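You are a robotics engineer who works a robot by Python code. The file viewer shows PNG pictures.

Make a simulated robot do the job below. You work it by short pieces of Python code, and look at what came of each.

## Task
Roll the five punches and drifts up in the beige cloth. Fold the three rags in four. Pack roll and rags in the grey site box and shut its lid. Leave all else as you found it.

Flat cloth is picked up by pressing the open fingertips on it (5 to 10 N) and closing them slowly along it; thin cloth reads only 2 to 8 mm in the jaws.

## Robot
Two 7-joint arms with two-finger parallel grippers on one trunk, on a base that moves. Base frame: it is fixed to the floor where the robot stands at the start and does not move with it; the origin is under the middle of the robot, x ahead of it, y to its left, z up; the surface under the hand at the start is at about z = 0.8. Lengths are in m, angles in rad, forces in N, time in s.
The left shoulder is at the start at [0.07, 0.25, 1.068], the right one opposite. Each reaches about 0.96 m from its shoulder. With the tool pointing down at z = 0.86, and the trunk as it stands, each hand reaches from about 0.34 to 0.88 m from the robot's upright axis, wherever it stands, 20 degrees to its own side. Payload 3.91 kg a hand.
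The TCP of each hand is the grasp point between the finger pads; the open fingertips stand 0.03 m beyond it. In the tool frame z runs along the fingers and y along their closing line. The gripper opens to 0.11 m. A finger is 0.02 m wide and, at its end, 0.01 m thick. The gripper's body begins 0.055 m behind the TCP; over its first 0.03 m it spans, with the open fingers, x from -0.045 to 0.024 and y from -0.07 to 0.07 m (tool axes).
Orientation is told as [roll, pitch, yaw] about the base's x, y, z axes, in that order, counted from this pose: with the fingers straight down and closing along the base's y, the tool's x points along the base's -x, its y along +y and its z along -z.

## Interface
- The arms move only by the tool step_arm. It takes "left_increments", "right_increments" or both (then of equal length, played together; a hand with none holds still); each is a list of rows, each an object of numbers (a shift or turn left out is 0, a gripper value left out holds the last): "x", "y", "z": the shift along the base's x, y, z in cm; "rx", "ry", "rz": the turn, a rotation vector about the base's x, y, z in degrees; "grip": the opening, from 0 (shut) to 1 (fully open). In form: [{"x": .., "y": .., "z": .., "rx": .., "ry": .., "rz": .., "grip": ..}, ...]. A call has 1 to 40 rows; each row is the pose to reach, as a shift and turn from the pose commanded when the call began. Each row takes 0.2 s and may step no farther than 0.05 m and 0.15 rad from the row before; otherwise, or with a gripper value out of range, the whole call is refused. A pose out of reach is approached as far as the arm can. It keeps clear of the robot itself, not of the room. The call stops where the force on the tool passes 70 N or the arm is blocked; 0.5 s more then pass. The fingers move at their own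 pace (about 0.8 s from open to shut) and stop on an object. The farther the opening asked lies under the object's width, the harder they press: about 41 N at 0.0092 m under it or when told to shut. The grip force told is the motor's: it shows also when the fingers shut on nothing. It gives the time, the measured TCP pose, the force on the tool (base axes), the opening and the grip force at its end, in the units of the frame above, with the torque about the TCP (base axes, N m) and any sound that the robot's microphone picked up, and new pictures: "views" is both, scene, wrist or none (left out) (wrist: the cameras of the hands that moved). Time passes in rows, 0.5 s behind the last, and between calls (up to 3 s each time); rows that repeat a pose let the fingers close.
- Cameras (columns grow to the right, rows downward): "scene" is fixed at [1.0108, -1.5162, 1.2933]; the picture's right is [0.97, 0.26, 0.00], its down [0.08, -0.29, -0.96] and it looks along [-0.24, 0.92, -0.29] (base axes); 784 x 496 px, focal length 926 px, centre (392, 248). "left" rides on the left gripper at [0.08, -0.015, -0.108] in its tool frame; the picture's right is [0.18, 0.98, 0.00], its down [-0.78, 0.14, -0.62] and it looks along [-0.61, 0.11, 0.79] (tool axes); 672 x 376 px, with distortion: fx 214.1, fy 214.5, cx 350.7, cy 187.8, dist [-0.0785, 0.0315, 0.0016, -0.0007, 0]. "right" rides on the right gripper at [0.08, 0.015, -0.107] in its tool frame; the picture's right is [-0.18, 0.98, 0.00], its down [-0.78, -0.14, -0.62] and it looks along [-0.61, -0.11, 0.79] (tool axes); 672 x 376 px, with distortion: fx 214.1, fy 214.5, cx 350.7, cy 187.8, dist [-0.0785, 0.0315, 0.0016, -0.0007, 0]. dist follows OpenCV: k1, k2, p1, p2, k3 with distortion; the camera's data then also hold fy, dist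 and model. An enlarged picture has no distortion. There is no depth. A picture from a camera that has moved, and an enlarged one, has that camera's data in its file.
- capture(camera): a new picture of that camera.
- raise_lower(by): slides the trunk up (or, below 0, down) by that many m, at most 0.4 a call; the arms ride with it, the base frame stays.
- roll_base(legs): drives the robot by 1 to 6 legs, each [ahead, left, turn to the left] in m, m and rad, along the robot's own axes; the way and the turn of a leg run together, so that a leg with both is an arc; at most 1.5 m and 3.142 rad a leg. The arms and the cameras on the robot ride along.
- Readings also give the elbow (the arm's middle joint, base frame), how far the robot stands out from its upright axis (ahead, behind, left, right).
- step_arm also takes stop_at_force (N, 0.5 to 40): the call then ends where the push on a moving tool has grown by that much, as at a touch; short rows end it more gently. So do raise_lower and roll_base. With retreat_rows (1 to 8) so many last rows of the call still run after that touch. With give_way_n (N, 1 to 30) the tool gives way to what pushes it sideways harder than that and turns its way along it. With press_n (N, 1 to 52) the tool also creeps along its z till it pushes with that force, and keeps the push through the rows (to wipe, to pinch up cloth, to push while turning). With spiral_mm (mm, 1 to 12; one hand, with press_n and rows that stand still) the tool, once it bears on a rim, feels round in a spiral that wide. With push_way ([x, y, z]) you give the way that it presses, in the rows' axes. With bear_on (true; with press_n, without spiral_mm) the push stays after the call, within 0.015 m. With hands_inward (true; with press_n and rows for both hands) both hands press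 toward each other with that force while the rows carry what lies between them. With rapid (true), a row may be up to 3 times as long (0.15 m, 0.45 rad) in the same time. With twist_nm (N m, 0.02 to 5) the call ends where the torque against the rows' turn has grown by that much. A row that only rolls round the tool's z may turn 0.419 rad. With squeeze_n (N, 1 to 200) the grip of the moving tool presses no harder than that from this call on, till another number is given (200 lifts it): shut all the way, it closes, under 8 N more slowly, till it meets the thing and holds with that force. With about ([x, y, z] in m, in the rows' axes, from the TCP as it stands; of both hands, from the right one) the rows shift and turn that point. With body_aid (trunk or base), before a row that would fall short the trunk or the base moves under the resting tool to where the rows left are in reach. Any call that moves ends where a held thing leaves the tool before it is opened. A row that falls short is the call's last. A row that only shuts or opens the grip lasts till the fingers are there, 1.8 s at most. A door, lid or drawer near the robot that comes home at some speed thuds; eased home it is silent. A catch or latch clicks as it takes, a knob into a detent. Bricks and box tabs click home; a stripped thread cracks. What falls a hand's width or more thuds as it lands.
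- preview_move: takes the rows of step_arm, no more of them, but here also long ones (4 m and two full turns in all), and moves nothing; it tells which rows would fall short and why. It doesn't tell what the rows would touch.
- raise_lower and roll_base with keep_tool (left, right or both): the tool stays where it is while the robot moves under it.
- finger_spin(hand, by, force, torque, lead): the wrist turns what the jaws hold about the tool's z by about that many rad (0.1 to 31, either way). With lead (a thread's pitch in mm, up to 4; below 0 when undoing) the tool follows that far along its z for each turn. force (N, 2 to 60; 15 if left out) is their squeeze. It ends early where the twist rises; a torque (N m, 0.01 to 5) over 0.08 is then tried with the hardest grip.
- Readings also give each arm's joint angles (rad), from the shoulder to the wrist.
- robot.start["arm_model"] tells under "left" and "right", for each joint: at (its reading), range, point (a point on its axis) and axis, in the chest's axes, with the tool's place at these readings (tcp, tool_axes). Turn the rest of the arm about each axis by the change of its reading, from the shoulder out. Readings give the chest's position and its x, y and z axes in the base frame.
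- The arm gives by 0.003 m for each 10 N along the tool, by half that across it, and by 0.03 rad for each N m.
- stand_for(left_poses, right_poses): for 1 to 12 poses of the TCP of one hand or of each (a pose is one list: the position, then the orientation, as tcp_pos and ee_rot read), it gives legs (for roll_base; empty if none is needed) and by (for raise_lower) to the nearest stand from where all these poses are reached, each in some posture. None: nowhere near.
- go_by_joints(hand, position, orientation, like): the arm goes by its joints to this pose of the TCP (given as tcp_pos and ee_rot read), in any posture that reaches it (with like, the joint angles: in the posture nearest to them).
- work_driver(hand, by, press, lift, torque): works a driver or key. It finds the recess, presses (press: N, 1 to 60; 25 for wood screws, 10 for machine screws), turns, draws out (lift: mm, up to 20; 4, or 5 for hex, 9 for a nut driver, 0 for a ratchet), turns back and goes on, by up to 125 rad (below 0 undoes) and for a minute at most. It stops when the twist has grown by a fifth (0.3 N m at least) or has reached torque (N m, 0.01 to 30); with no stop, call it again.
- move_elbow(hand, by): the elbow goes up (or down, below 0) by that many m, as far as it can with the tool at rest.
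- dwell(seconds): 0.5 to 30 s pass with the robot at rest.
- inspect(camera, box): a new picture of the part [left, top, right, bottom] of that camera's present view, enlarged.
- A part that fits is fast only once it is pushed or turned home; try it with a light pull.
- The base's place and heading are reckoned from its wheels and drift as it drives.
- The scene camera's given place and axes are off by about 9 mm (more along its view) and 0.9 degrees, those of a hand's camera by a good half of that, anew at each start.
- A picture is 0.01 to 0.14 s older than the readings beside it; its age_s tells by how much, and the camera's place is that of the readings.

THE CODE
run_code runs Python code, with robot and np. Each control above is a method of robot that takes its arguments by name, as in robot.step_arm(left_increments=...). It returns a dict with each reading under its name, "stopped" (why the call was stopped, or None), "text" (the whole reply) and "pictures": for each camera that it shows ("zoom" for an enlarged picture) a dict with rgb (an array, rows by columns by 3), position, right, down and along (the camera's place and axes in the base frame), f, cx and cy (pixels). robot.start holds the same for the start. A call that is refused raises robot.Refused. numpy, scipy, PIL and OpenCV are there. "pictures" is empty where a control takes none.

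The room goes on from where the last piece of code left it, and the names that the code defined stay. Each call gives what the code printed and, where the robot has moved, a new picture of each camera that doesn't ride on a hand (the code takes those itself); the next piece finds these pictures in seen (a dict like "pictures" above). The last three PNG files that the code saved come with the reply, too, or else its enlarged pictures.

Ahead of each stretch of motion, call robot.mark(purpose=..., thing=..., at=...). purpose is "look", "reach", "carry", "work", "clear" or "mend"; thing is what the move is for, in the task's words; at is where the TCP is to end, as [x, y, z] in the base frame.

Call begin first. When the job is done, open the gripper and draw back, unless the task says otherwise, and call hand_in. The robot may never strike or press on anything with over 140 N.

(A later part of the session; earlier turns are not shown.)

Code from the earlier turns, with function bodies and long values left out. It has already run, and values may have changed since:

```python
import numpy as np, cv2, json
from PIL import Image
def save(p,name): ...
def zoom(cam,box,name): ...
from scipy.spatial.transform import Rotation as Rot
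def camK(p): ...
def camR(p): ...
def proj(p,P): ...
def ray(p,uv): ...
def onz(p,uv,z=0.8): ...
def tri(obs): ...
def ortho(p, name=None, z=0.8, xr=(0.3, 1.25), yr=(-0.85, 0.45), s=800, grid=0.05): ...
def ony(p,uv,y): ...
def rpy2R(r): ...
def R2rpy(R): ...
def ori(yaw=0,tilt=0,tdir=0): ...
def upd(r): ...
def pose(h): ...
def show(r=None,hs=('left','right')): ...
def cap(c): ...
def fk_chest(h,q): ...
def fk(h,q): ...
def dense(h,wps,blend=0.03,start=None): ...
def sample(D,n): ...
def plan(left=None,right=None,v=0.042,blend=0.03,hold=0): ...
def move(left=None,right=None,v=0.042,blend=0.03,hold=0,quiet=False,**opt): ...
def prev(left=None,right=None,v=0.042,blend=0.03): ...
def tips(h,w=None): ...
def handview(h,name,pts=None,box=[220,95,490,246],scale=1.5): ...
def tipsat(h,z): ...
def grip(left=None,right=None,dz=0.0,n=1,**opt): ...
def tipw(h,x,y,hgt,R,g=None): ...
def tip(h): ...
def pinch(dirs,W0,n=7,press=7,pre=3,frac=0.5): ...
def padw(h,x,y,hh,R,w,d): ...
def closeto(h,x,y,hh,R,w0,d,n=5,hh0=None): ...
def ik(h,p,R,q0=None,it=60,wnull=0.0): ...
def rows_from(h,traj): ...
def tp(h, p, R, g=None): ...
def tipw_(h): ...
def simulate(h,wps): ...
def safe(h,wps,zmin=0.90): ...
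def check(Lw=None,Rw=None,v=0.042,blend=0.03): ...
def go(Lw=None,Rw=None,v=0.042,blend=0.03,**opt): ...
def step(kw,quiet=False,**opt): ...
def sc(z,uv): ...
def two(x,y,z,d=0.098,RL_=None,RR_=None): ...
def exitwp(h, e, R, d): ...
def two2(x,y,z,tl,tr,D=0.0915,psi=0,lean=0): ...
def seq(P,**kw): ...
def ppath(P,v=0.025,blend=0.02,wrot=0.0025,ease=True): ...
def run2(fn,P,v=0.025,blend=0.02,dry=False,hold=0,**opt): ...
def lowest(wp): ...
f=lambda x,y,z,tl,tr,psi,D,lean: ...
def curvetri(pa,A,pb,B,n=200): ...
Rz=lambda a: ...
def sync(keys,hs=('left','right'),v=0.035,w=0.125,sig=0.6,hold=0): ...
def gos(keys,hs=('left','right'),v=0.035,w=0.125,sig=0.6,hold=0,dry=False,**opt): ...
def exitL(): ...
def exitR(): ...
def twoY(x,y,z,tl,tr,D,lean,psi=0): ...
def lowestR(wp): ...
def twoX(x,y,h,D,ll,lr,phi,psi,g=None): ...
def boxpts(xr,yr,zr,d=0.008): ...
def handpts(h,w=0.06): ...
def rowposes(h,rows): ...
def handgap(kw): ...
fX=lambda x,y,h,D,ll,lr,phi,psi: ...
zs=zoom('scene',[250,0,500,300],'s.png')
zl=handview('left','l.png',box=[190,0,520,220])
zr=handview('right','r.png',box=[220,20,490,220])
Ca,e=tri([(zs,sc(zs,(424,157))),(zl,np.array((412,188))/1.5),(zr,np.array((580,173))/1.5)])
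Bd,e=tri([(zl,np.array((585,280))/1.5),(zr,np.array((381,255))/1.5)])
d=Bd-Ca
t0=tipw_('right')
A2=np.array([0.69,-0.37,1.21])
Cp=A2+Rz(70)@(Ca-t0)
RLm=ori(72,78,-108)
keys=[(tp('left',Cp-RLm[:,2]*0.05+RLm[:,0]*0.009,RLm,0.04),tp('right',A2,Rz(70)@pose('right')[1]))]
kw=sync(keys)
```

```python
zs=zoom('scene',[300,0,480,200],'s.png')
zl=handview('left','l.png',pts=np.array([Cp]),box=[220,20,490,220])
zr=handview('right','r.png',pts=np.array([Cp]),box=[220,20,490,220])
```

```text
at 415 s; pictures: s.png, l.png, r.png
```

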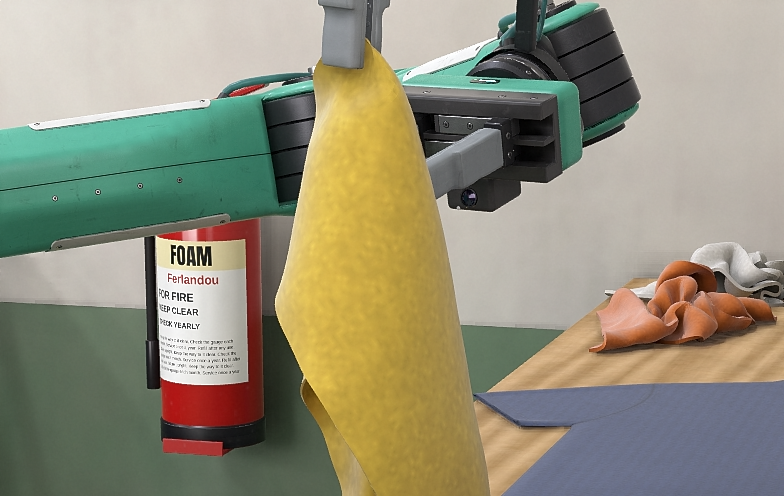

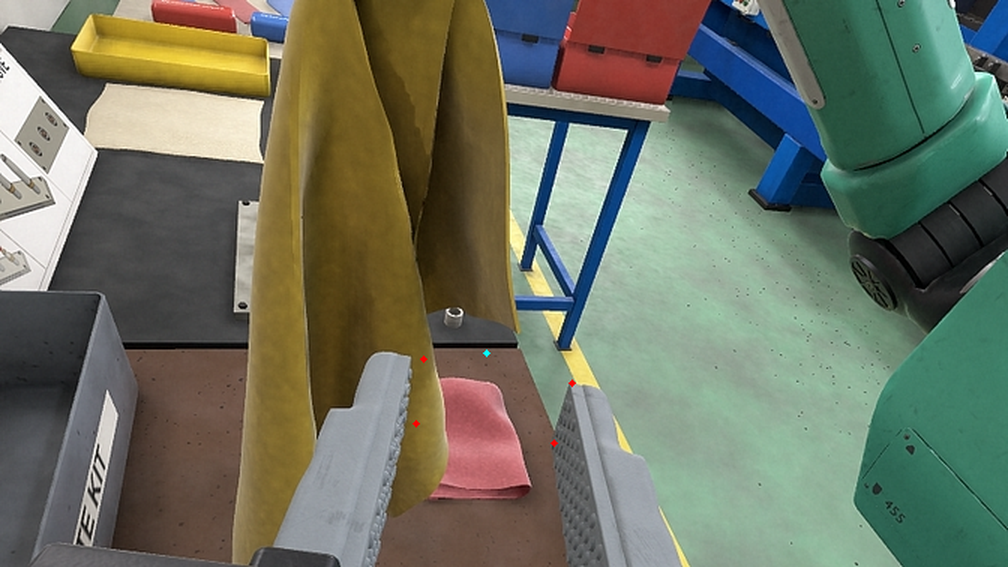

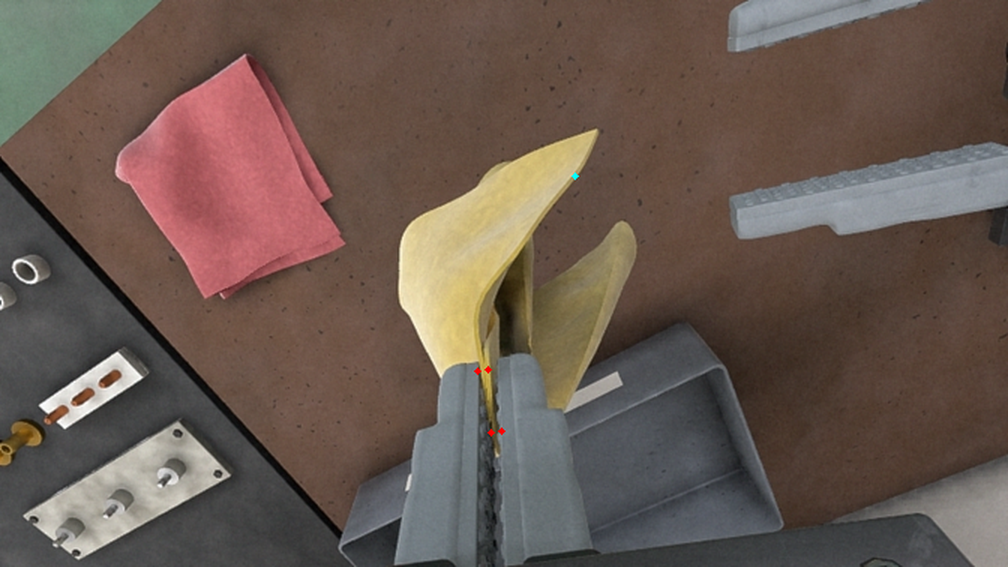

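```python
Ca,e=tri([(zl,np.array((519,335))/1.5),(zr,np.array((597,130))/1.5)]); print(Ca,e)
print(tri([(zl,np.array((417,240))/1.5),(zr,np.array((533,240))/1.5)]))
zl2=handview('left','l.png',box=[300,0,420,150],scale=2)
zr2=handview('right','r.png',box=[320,55,410,160],scale=2)
```

```text
[ 0.6576 -0.3098  1.1409] [0.0022108890331590937, 0.00221088903315897]
(array([ 0.6794, -0.3445,  1.151 ]), [0.008446893648343551, 0.008446893648343317])
at 415 s; pictures: l.png, r.png
```

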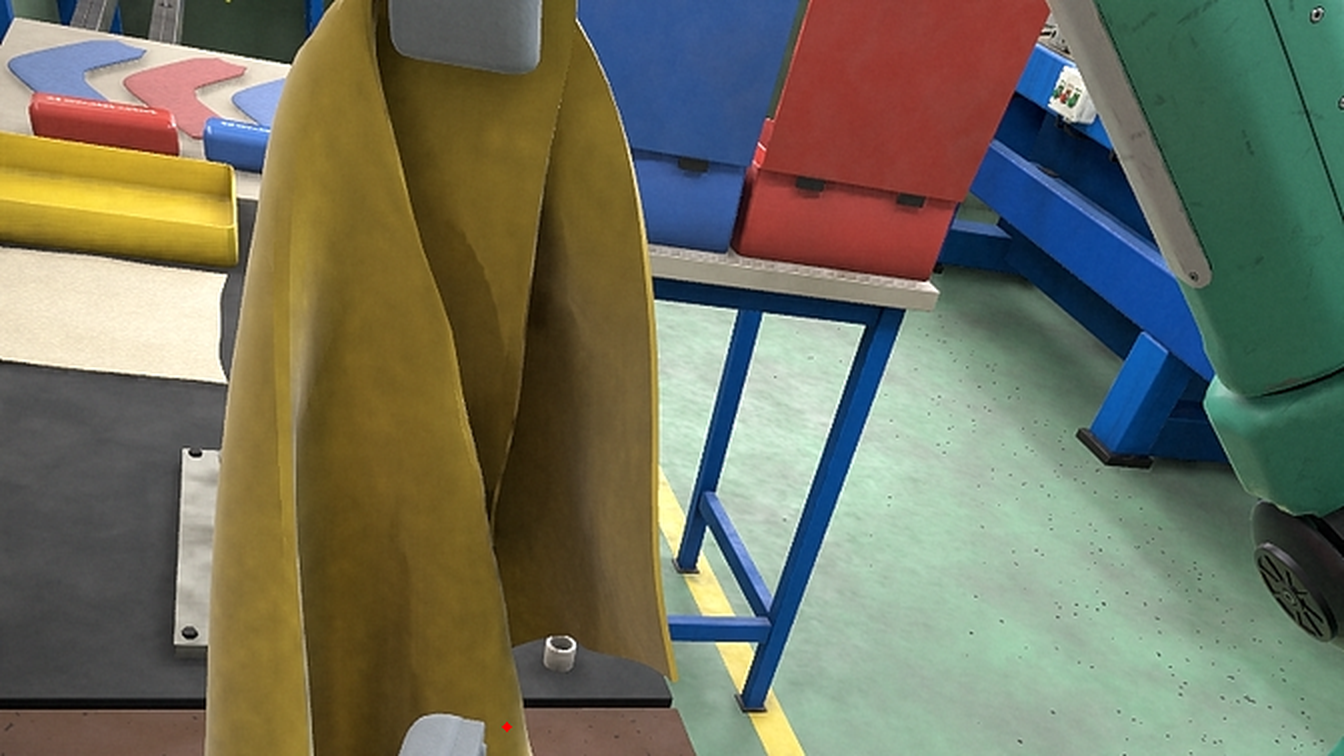

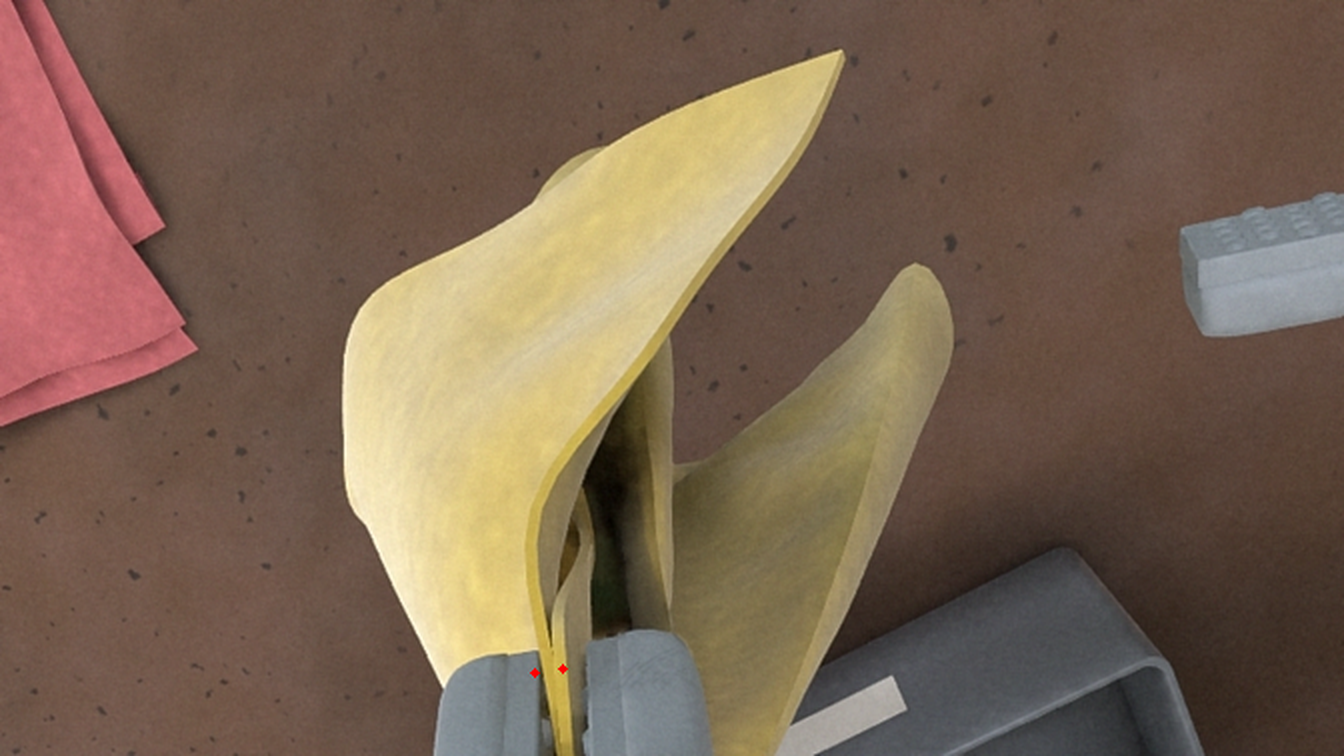

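```python
RLm=ori(74,76,-106)
T=Ca+RLm[:,2]*0.018+RLm[:,0]*0.010
kw=sync([(tp('left',Ca-RLm[:,2]*0.012+RLm[:,0]*0.010,RLm,0.03),),(tp('left',T,RLm,0.028),)],('left',),v=0.018)
kw['left_increments']+=[dict(kw['left_increments'][-1],grip=0.0)]*2
print(handgap(kw))
robot.mark(purpose='reach',thing='yellow rag',at=[float(v) for v in T-RLm[:,2]*0.03])
r=step(kw)
zl=handview('left','l.png',box=[240,60,470,230])
zr=handview('right','r.png',box=[220,20,490,220])
```

```text
[0.064 0.057 0.051 0.049 0.049 0.049 0.049 0.049]
t 417.5 stopped: None
  left pos [0.6605, -0.3012, 1.1539] rot [ 0.2 75.8 74.2] F [-0.1, 2.3, 1.7] w 0.0019 gf 40.5 q [1.754, 0.586, -1.491, 1.632, -0.321, 0.88, -1.121]
at 418 s; pictures: scene, l.png, r.png
```

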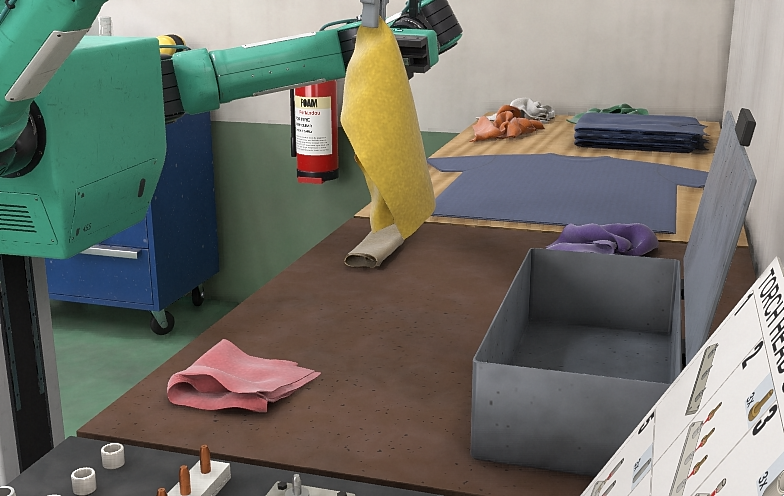

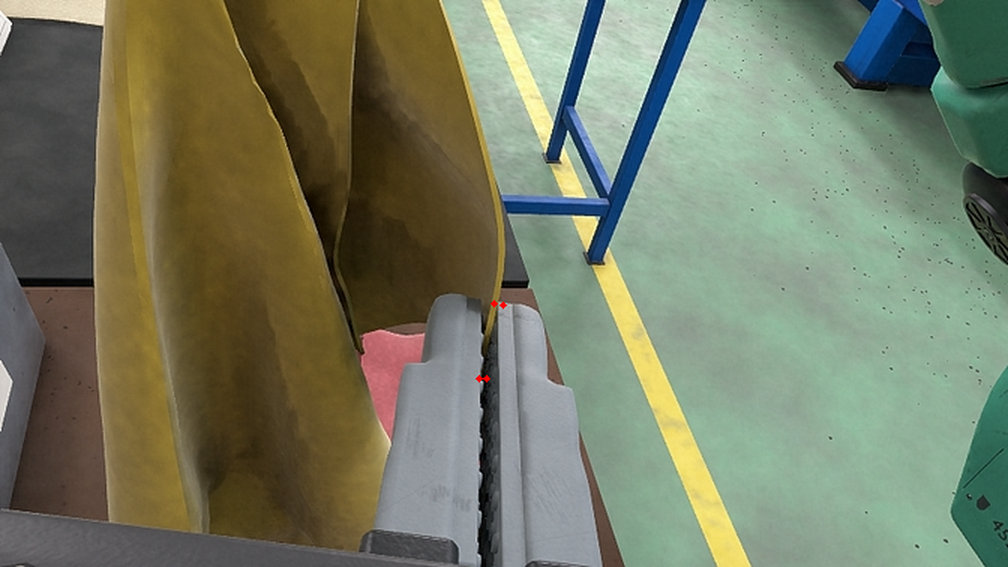

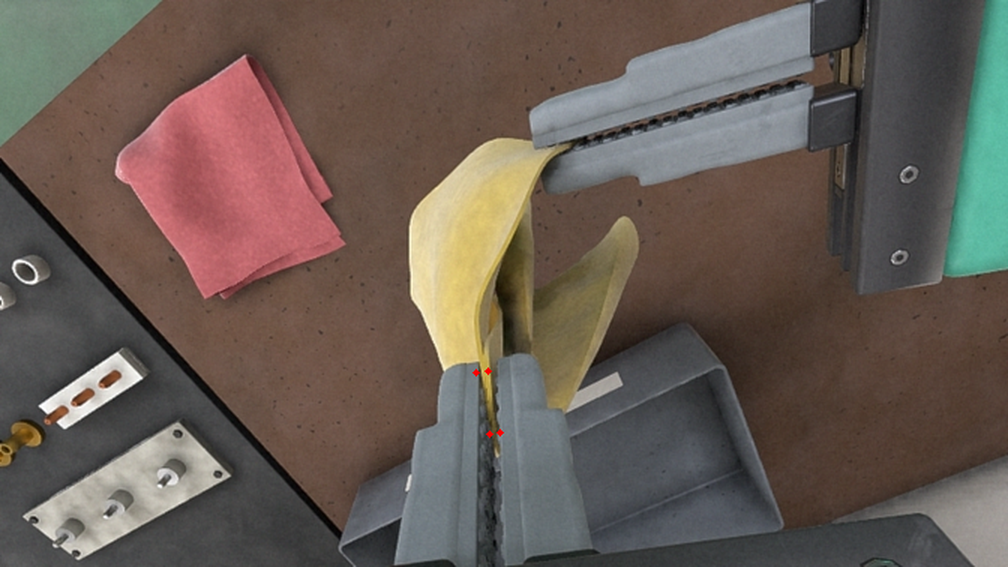

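```python
pr_,Rr_=pose('right'); pl_,Rl_=pose('left')
keys=[((pl_,Rl_,None),(pr_+[0,-0.004,0.008],Rr_,0.04)),
      (tp('left',[0.65,-0.29,1.165],ori(80,55,-100)),tp('right',[0.69,-0.43,1.20],ori(-40,25,100),0.05)),
      (tp('left',[0.635,-0.25,1.20],ori(86,10,-94)),tp('right',[0.67,-0.46,1.10],ori(-68,58,95),0.05)),
      (tp('left',[0.63,-0.23,1.22],ori(90,-32,-90)),tp('right',[0.65,-0.42,1.01],ori(-90,84,90),0.05))]
kw=sync(keys)
for k,i in(('left_increments',0),('right_increments',1)):
    kw[k]=rows_from(k.split('_')[0],[keys[0][i]])+kw[k]
print(handgap(kw),robot.preview_move(**kw)['text'][:300],safe('left',[k[0] for k in keys])[:2],safe('right',[k[1] for k in keys])[:2])
```

```text
[0.057 0.052 0.058 0.064 0.078 0.094 0.106 0.115 0.128 0.144 0.16  0.171 0.18  0.181 0.181 0.182 0.185 0.189 0.194 0.196] every row is in reach (True, np.float64(1.143)) (True, np.float64(1.065))
at 418 s; pictures: scene
```

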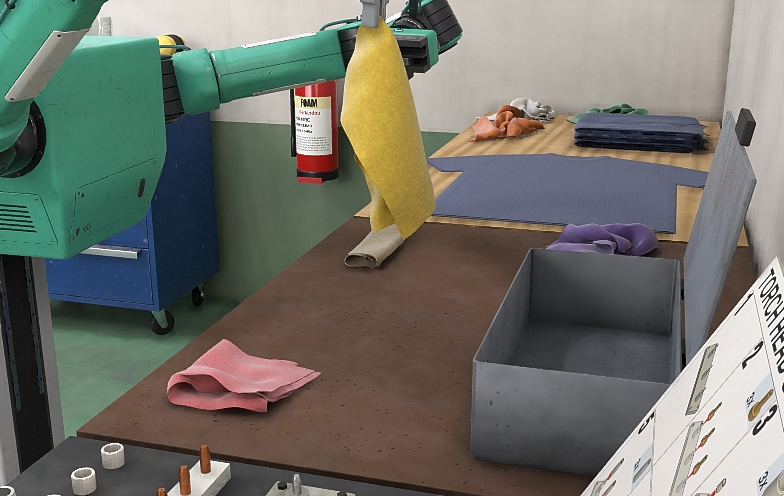

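```python
robot.mark(purpose='work',thing='yellow rag',at=[float(v) for v in keys[-1][0][0]])
r=step(kw)
```

```text
t 423.2 stopped: None
  left pos [0.6295, -0.2458, 1.2448] rot [  0.3 -32.   89.7] F [0.5, 0.2, 0.1] w 0.0019 gf 40.8 q [2.539, -0.016, -2.093, 1.248, -0.84, 2.007, -0.668]
  right pos [0.6499, -0.45, 1.0132] rot [  0.5  83.8 -89.6] F [0.6, 0.4, 0.3] w 0.0505 gf 0.0 q [1.585, 1.129, -1.686, 1.878, -0.084, 0.817, -1.609]
at 423 s; pictures: scene
```

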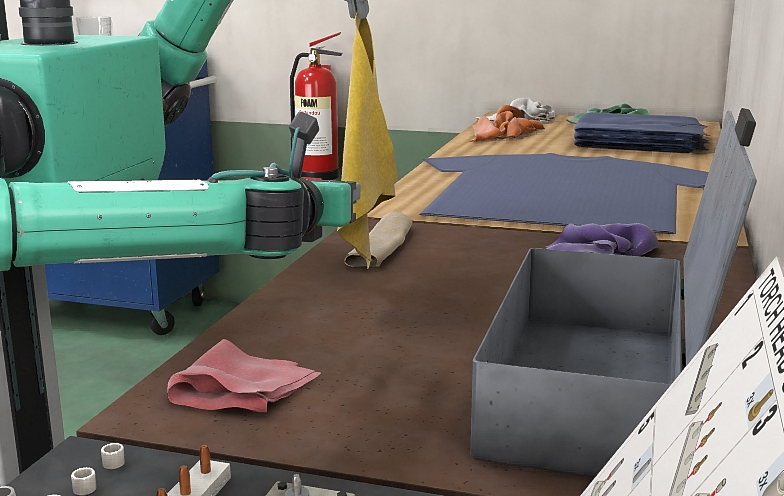

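```python
zs=zoom('scene',[250,0,480,290],'s.png')
zl=handview('left','l.png',box=[200,0,500,220])
zr=handview('right','r.png',box=[200,0,500,220])
```

```text
at 425 s; pictures: s.png, l.png, r.png
```

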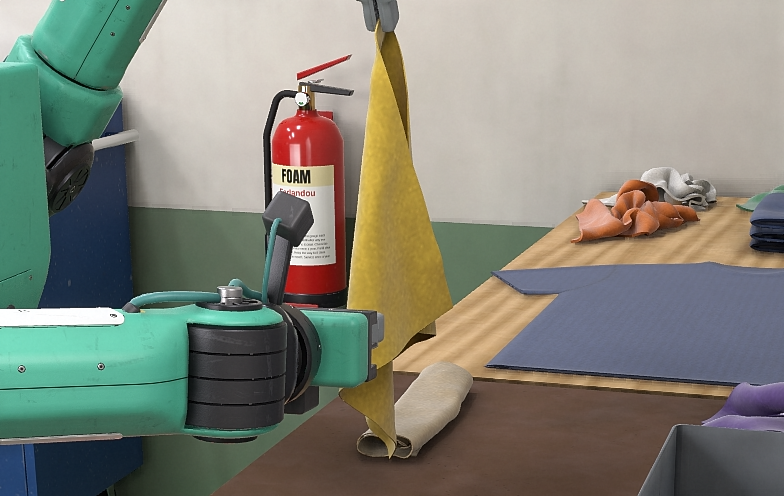

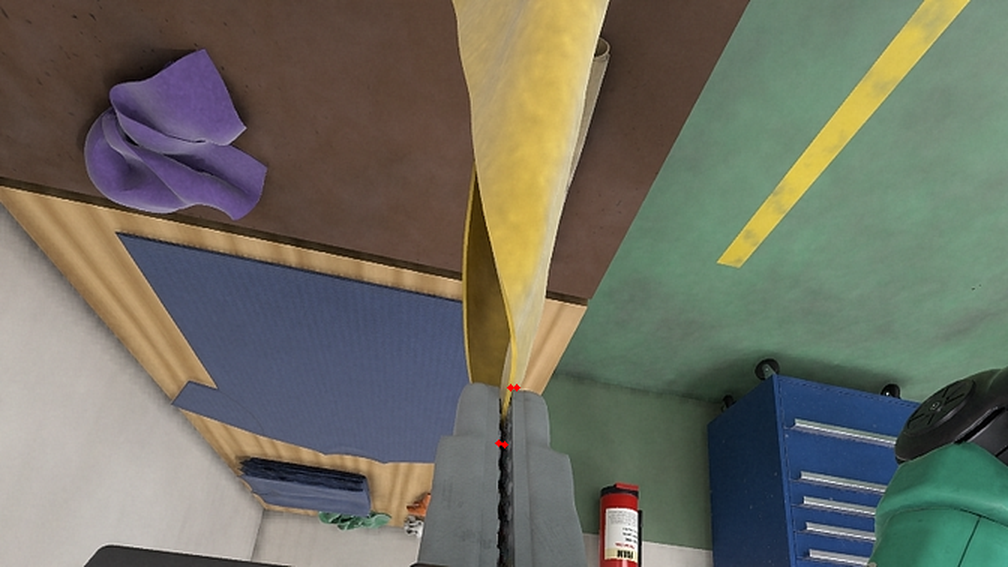

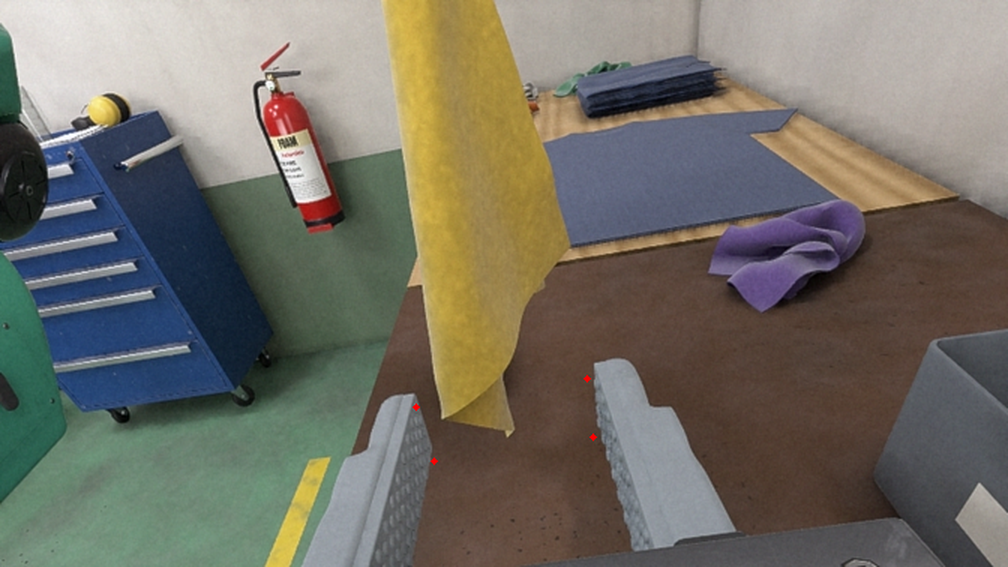

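```python
Cb,e=tri([(zs,sc(zs,(452,307))),(zr,np.array((570,245))/1.5)]); print(Cb,e,Cb-tipw_('left'),np.linalg.norm(Cb-tipw_('left')))
print(tri([(zs,sc(zs,(435,334))),(zr,np.array((545,287))/1.5)]))
print(tri([(zs,sc(zs,(390,459))),(zr,np.array((508,437))/1.5)]))
print(tri([(zs,sc(zs,(340,393))),(zr,np.array((443,418))/1.5)]))
z2=zoom('scene',[340,140,420,240],'s.png')
zr2=handview('right','r.png',box=[290,60,400,180],scale=1.8)
```

```text
[ 0.6887 -0.2267  0.9858] [0.00032290867741215524, 0.0003229086774119174] [ 0.0593  0.0032 -0.2336] 0.24099065080703097
(array([ 0.6712, -0.2168,  0.9587]), [3.691672933236525e-05, 3.691672933207472e-05])
(array([ 0.6268, -0.2111,  0.8377]), [0.0009294402745784172, 0.0009294402745782755])
(array([ 0.6   , -0.2803,  0.9168]), [0.003794206465375172, 0.003794206465375162])
at 428 s; pictures: s.png, r.png
```

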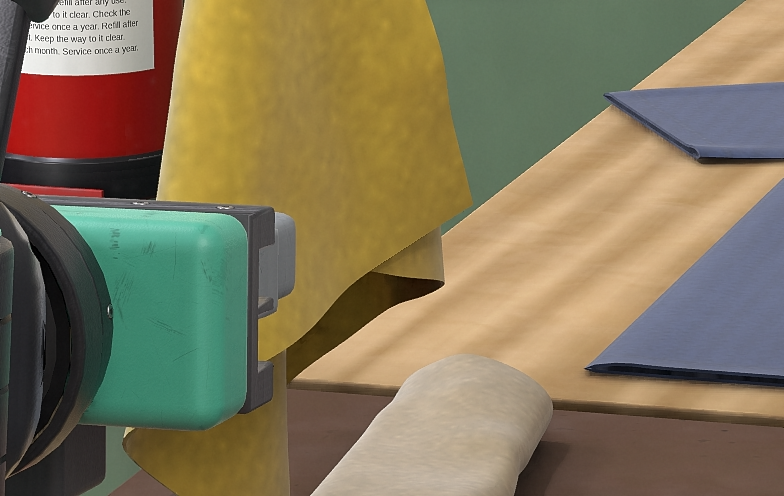

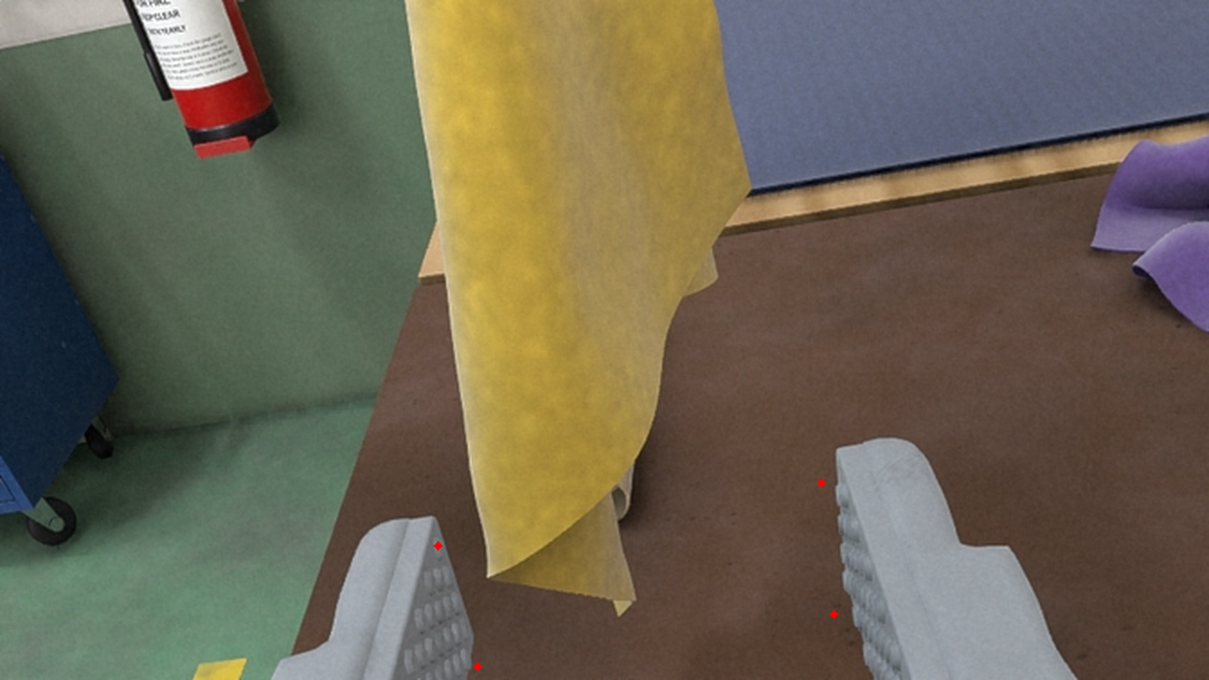

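```python
t0=tipw_('left'); A2=np.array([0.645,-0.245,1.235]); Cp=A2+Rz(-95)@(Cb-t0); print(Cp)
RRm=ori(-76,76,104)
keys=[(tp('left',A2,Rz(-95)@pose('left')[1]),tp('right',Cp-RRm[:,2]*0.07+RRm[:,0]*0.009,RRm,0.045))]
robot.mark(purpose='reach',thing='yellow rag',at=[float(v) for v in keys[-1][1][0]])
r=gos(keys,w=0.135)
```

```text
[ 0.643  -0.3044  1.0014]
t 430.8 stopped: None
  left pos [0.6294, -0.2423, 1.26] rot [  0.4 -31.7  -5.4] F [0.4, 0.4, -0.3] w 0.0019 gf 41.6 q [2.464, 0.393, -1.707, 1.698, -1.251, 1.489, -1.943]
  right pos [0.6663, -0.396, 1.0352] rot [  0.3  76.1 -75.8] F [0.5, 0.5, 0.2] w 0.0456 gf 0.1 q [1.705, 0.909, -1.728, 1.712, -0.175, 1.023, -1.497]
at 431 s; pictures: scene
```

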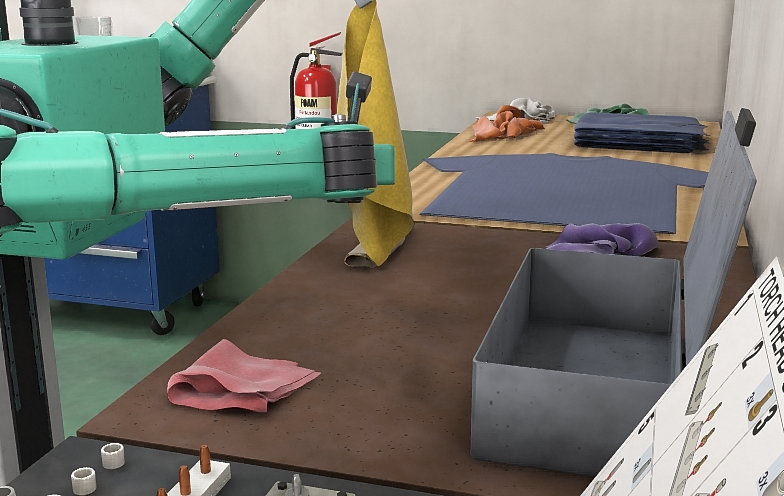

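```python
zs=zoom('scene',[290,90,430,250],'s.png')
zl=handview('left','l.png',pts=np.array([Cp]),box=[200,0,500,220])
zr=handview('right','r.png',pts=np.array([Cp]),box=[220,20,490,220])
```

```text
at 433 s; pictures: s.png, l.png, r.png
```

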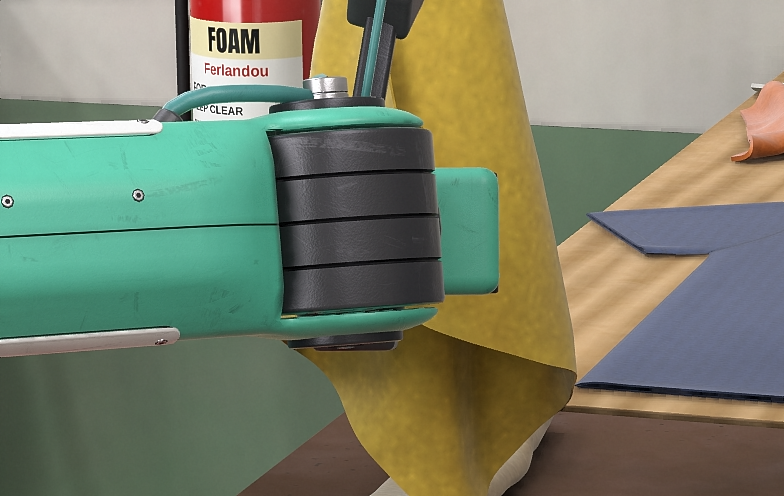

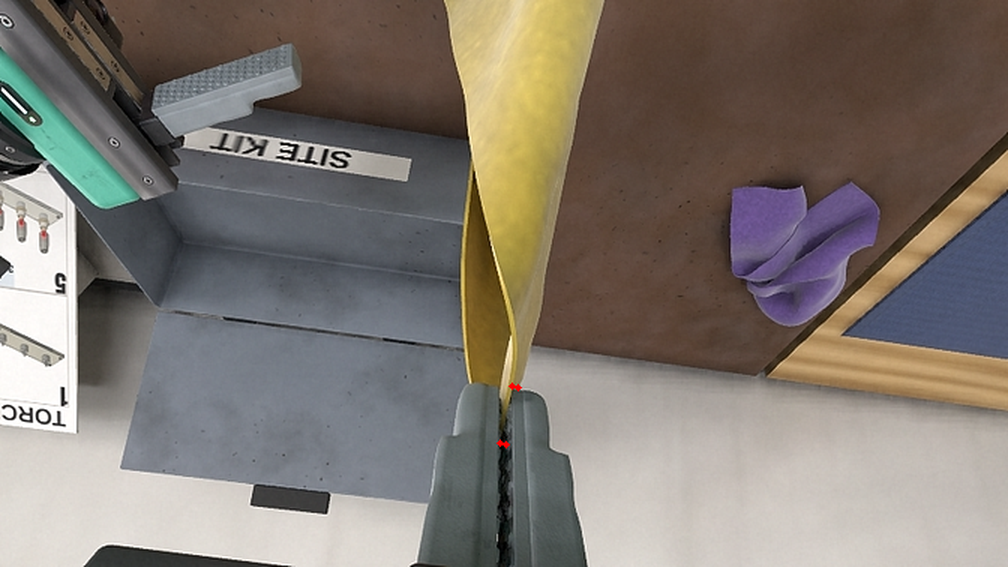

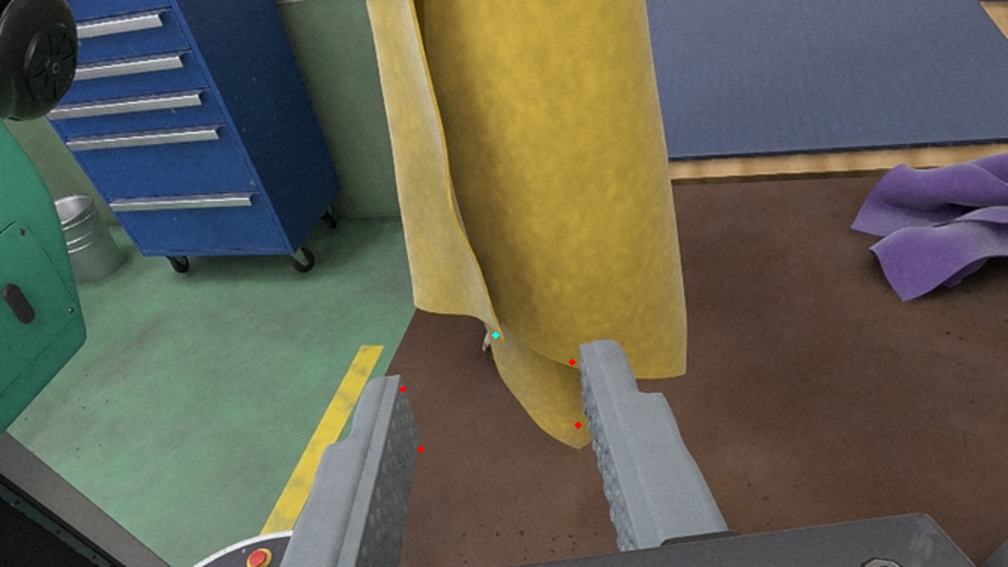

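```python
zr0=zr
C=onz(zr,np.array((500,333))/1.5,1.0014)[0]; print(C)
RRm=ori(-80,76,100)
r=gos([(tp('right',C-RRm[:,2]*0.012+RRm[:,0]*0.010,RRm,0.022),)],hs=('right',),v=0.025)
zr=handview('right','r.png',pts=np.array([C]),box=[270,80,430,220],scale=1.8)
```

```text
[ 0.645  -0.3033  1.0014]
t 436.1 stopped: None
  right pos [0.6511, -0.3402, 1.0211] rot [  0.   76.3 -79.8] F [0.3, 0.5, 0.2] w 0.0226 gf 0.1 q [1.7, 0.855, -1.751, 1.815, -0.176, 0.799, -1.48]
at 436 s; pictures: scene, r.png
```

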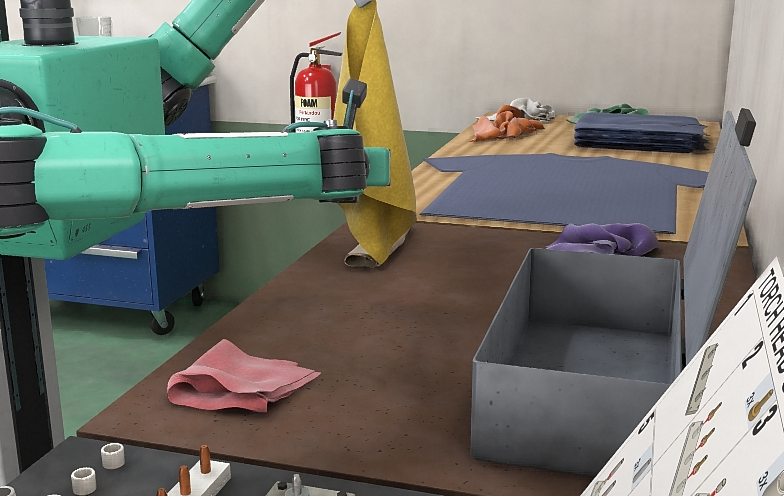

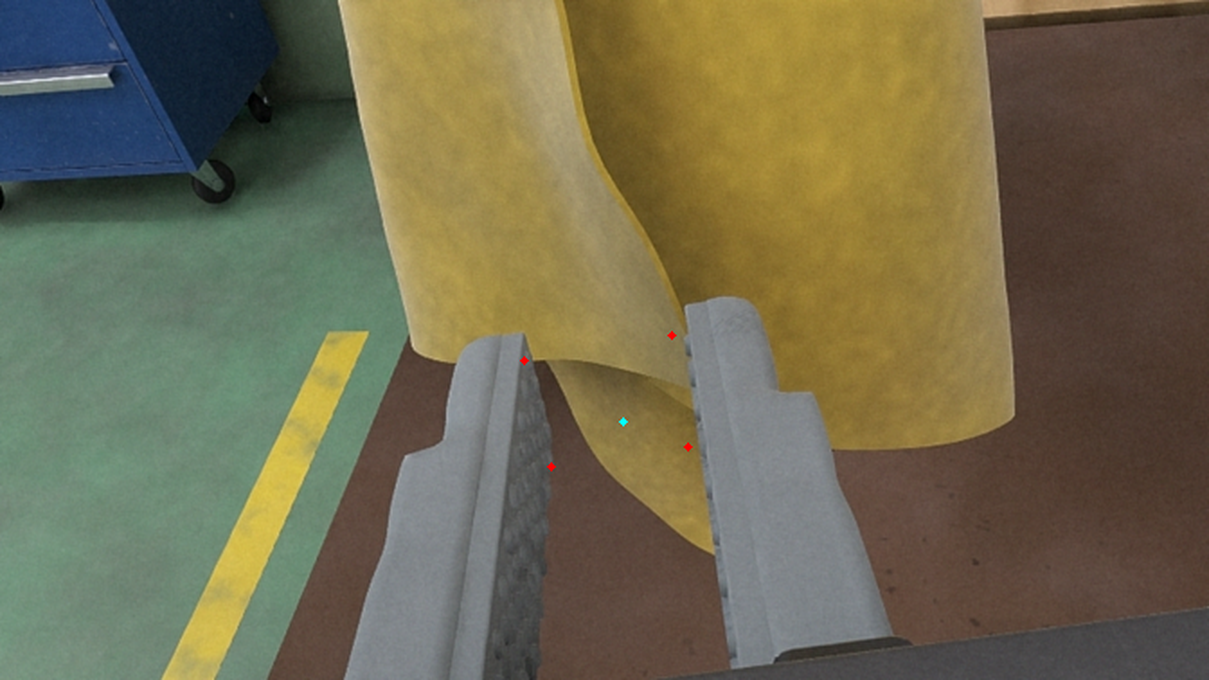

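```python
ims=[]
for k in range(3):
    z=robot.inspect(camera='right',box=[270,80,430,220])['pictures']['zoom']; ims.append(z['rgb'][:,150:600])
Image.fromarray(np.hstack(ims)).save('r.png')
zl=handview('left','l.png',pts=np.array([C]),box=[200,0,500,220])
```

```text
at 437 s; pictures: r.png, l.png
```

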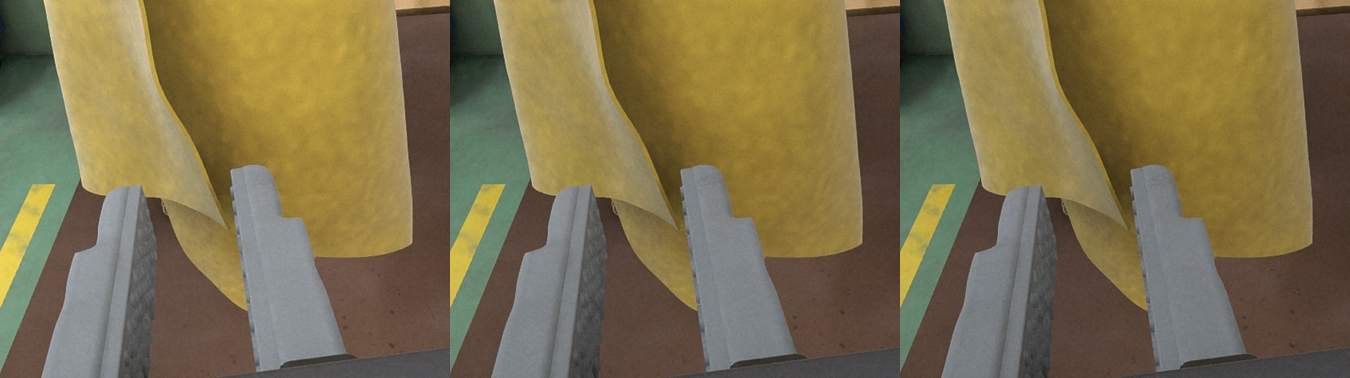

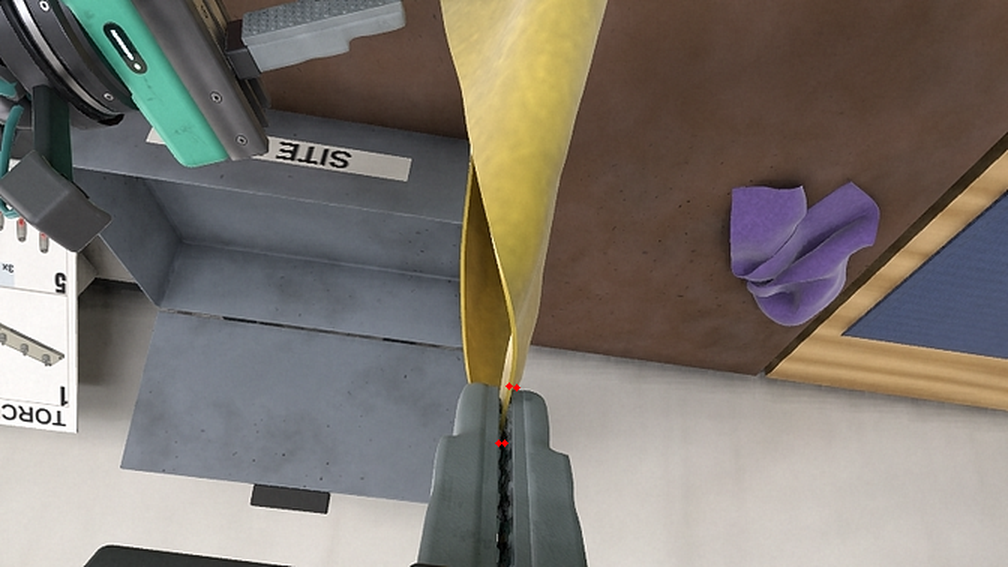

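```python
C1=onz(z,np.array((379,231)),1.0014)[0]; print(C1,C1-tipw_('right'),tri([(zr0,np.array((500,333))/1.5),(z,np.array((379,231)))]))
print(onz(z,np.array((330,200)),0.992),onz(z,np.array((235,188)),0.975))
RRm=ori(-70,76,110); side=np.array([0.94,0.342,0])
T=C1+RRm[:,2]*0.017+RRm[:,0]*0.010-side*0.002
kw=sync([(tp('right',C1-RRm[:,2]*0.014+RRm[:,0]*0.010,RRm,0.022),),(tp('right',T,RRm,0.02),)],('right',),v=0.014,sig=0.3)
r=step(kw)
zr=handview('right','r.png',pts=np.array([C1]),box=[270,80,430,220],scale=1.8)
```

```text
[ 0.6554 -0.3026  1.0014] [ 0.0094  0.0089 -0.0126] (array([ 0.6575, -0.3297,  1.0261]), [0.004146749501059532, 0.0041467495010595965])
[[ 0.6348 -0.2781  0.992 ]] [[ 0.5863 -0.2504  0.975 ]]
t 438.1 stopped: None
  right pos [0.6567, -0.313, 1.014] rot [ -0.7  75.6 -70.8] F [0.6, 0.7, 0.6] w 0.0195 gf 0.0 q [1.663, 0.731, -1.721, 1.686, -0.185, 0.969, -1.511]
at 438 s; pictures: scene, r.png
```

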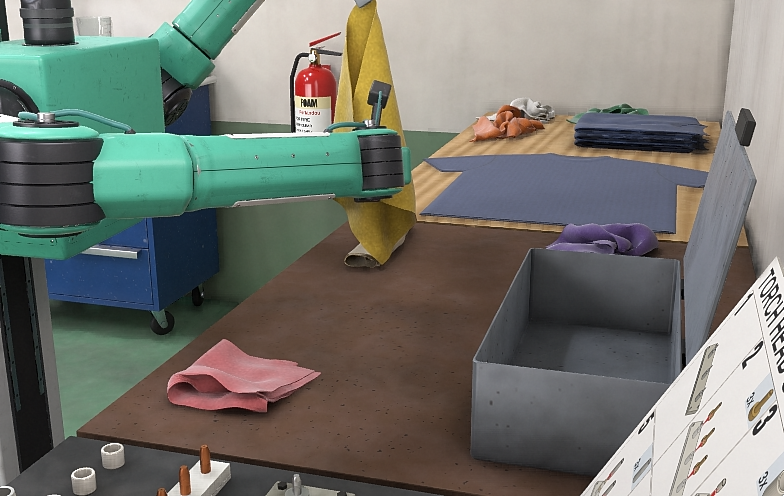

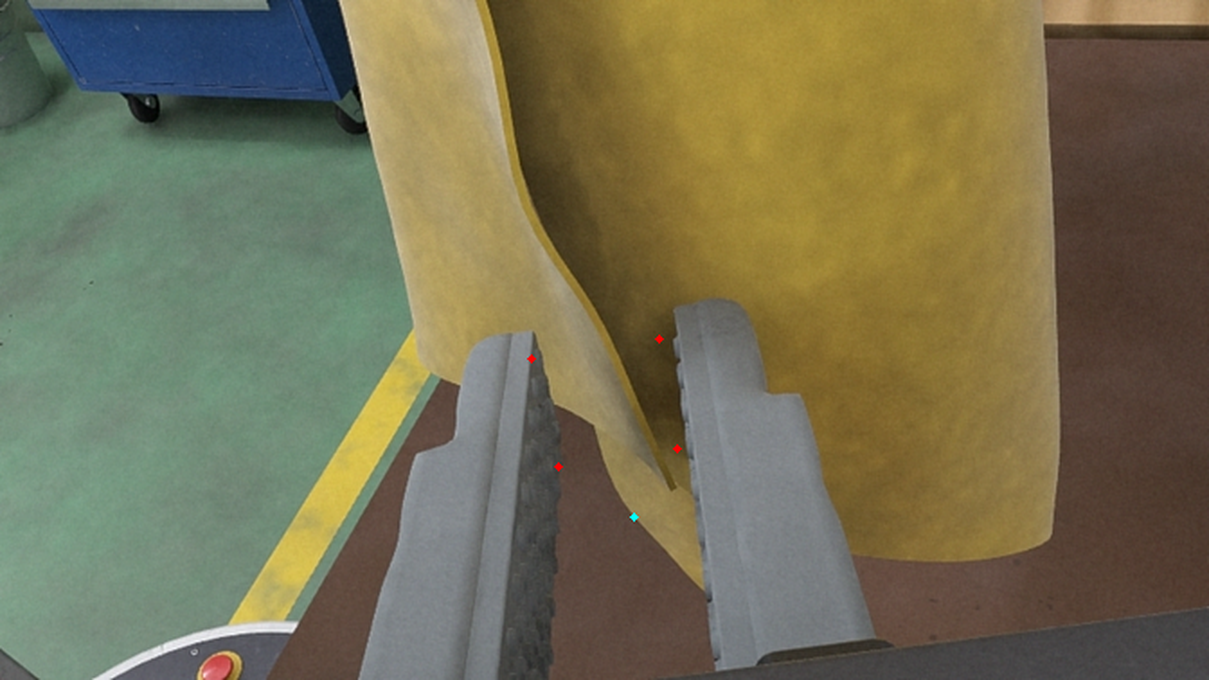

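```python
C2,e=tri([(z,np.array((379,231))),(zr,np.array((673,488))/1.8)]); p_,R_=pose('right'); print(C2,e,R_.T@(C2-tipw_('right')))
print(R_.T@(onz(zr,np.array((673,488))/1.8,1.0014)[0]-tipw_('right')))
```

```text
[ 0.6488 -0.2713  0.9686] [0.00010917063556553142, 0.00010917063556551564] [-0.0336  0.0069  0.0218]
[-0.0086  0.0086 -0.0128]
at 438 s; pictures: none, as the robot has not moved
```

```python
p_,R_=pose('right')
rows=rows_from('right',[(p_+R_[:,2]*0.005+R_[:,1]*0.002,R_,0.02),(p_+R_[:,2]*0.005+R_[:,1]*0.002,R_,0.0),(p_+R_[:,2]*0.005+R_[:,1]*0.002,R_,0.0)])
r=step({'right_increments':rows})
zr=handview('right','r.png',box=[270,80,430,220],scale=1.8)
```

```text
t 439.6 stopped: None
  right pos [0.6568, -0.3079, 1.0128] rot [ -0.9  75.6 -71. ] F [0.6, 0.4, 0.3] w 0.0019 gf 41.0 q [1.66, 0.723, -1.719, 1.684, -0.185, 0.96, -1.51]
at 440 s; pictures: scene, r.png
```

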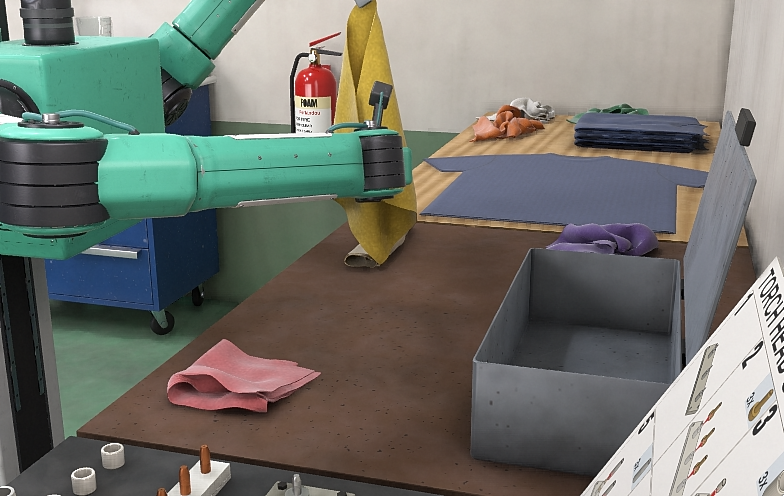

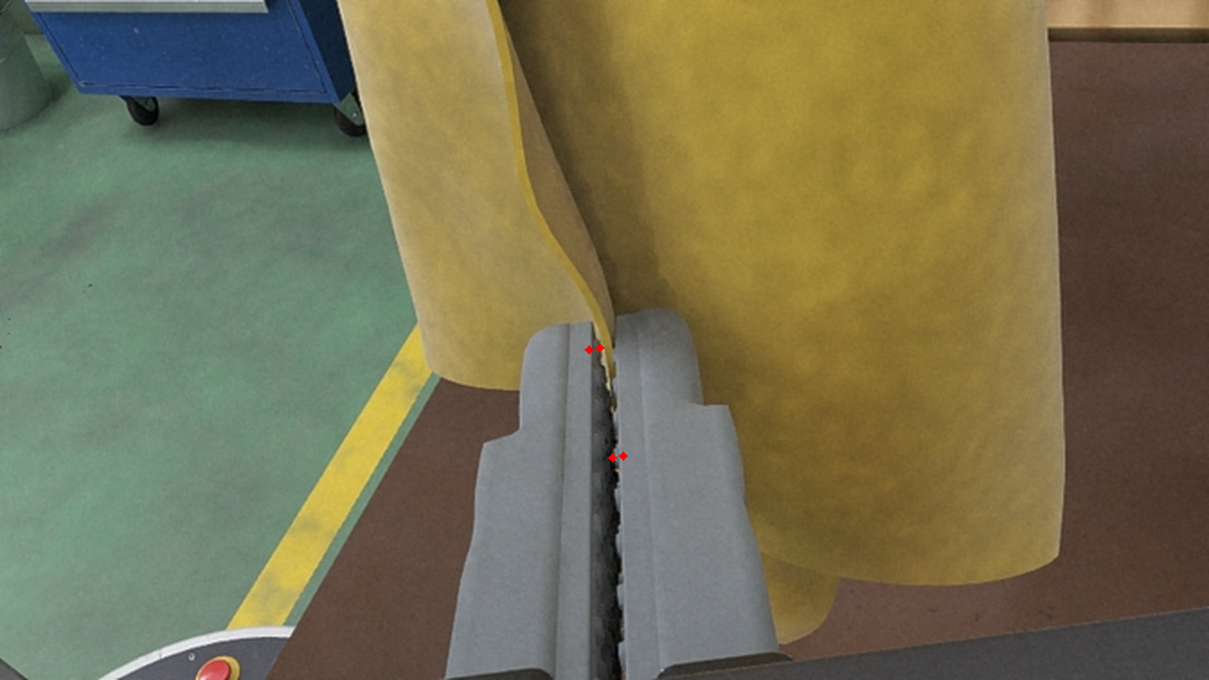

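```python
def exitX(h,d=0.015): p,R=pose(h); return tipw_(h)-R[:,2]*d+R[:,0]*0.01
print(np.linalg.norm(exitX('left')-exitX('right')))
def twoZ(x,y,z,tl,tr,D,lean,psi=0,g=None):
    Z=Rz(psi)@Rot.from_euler('y',lean,degrees=True).as_matrix(); c=np.array([x,y,z]); u=Z@np.array([0,1,0.])
    RL_=Z@ori(90,tl,-90); RR_=Z@ori(-90,tr,90)
    return tp('left',c+u*D/2+RL_[:,2]*0.015-RL_[:,0]*0.01,RL_,g),tp('right',c-u*D/2+RR_[:,2]*0.015-RR_[:,0]*0.01,RR_,g)
keys=[(tp('left',[0.69,-0.19,1.20],ori(42,-14,-138)),tp('right',[0.70,-0.35,1.07],ori(-80,42,100))),twoZ(0.77,-0.26,1.12,7,7,0.226,0)]
kw=sync(keys,v=0.03); print(handgap(kw))
PL=rowposes('left',kw['left_increments']);PR=rowposes('right',kw['right_increments'])
print(np.round([np.linalg.norm((a[0]+a[1]@[0.01,0,0.015])-(b[0]+b[1]@[0.01,0,0.015])) for a,b in zip(PL,PR)],3))
gos(keys,v=0.03,dry=True)
```

```text
0.23025582146049597
[0.123 0.114 0.108 0.106 0.108 0.097 0.09  0.086 0.084 0.066 0.05  0.039 0.038 0.041 0.048 0.051]
[0.226 0.218 0.21  0.203 0.199 0.197 0.197 0.197 0.196 0.195 0.197 0.201 0.207 0.215 0.222 0.226]
16 rows every row is in reach [(True, np.float64(1.292)), (True, np.float64(1.101))]
at 440 s; pictures: scene
```

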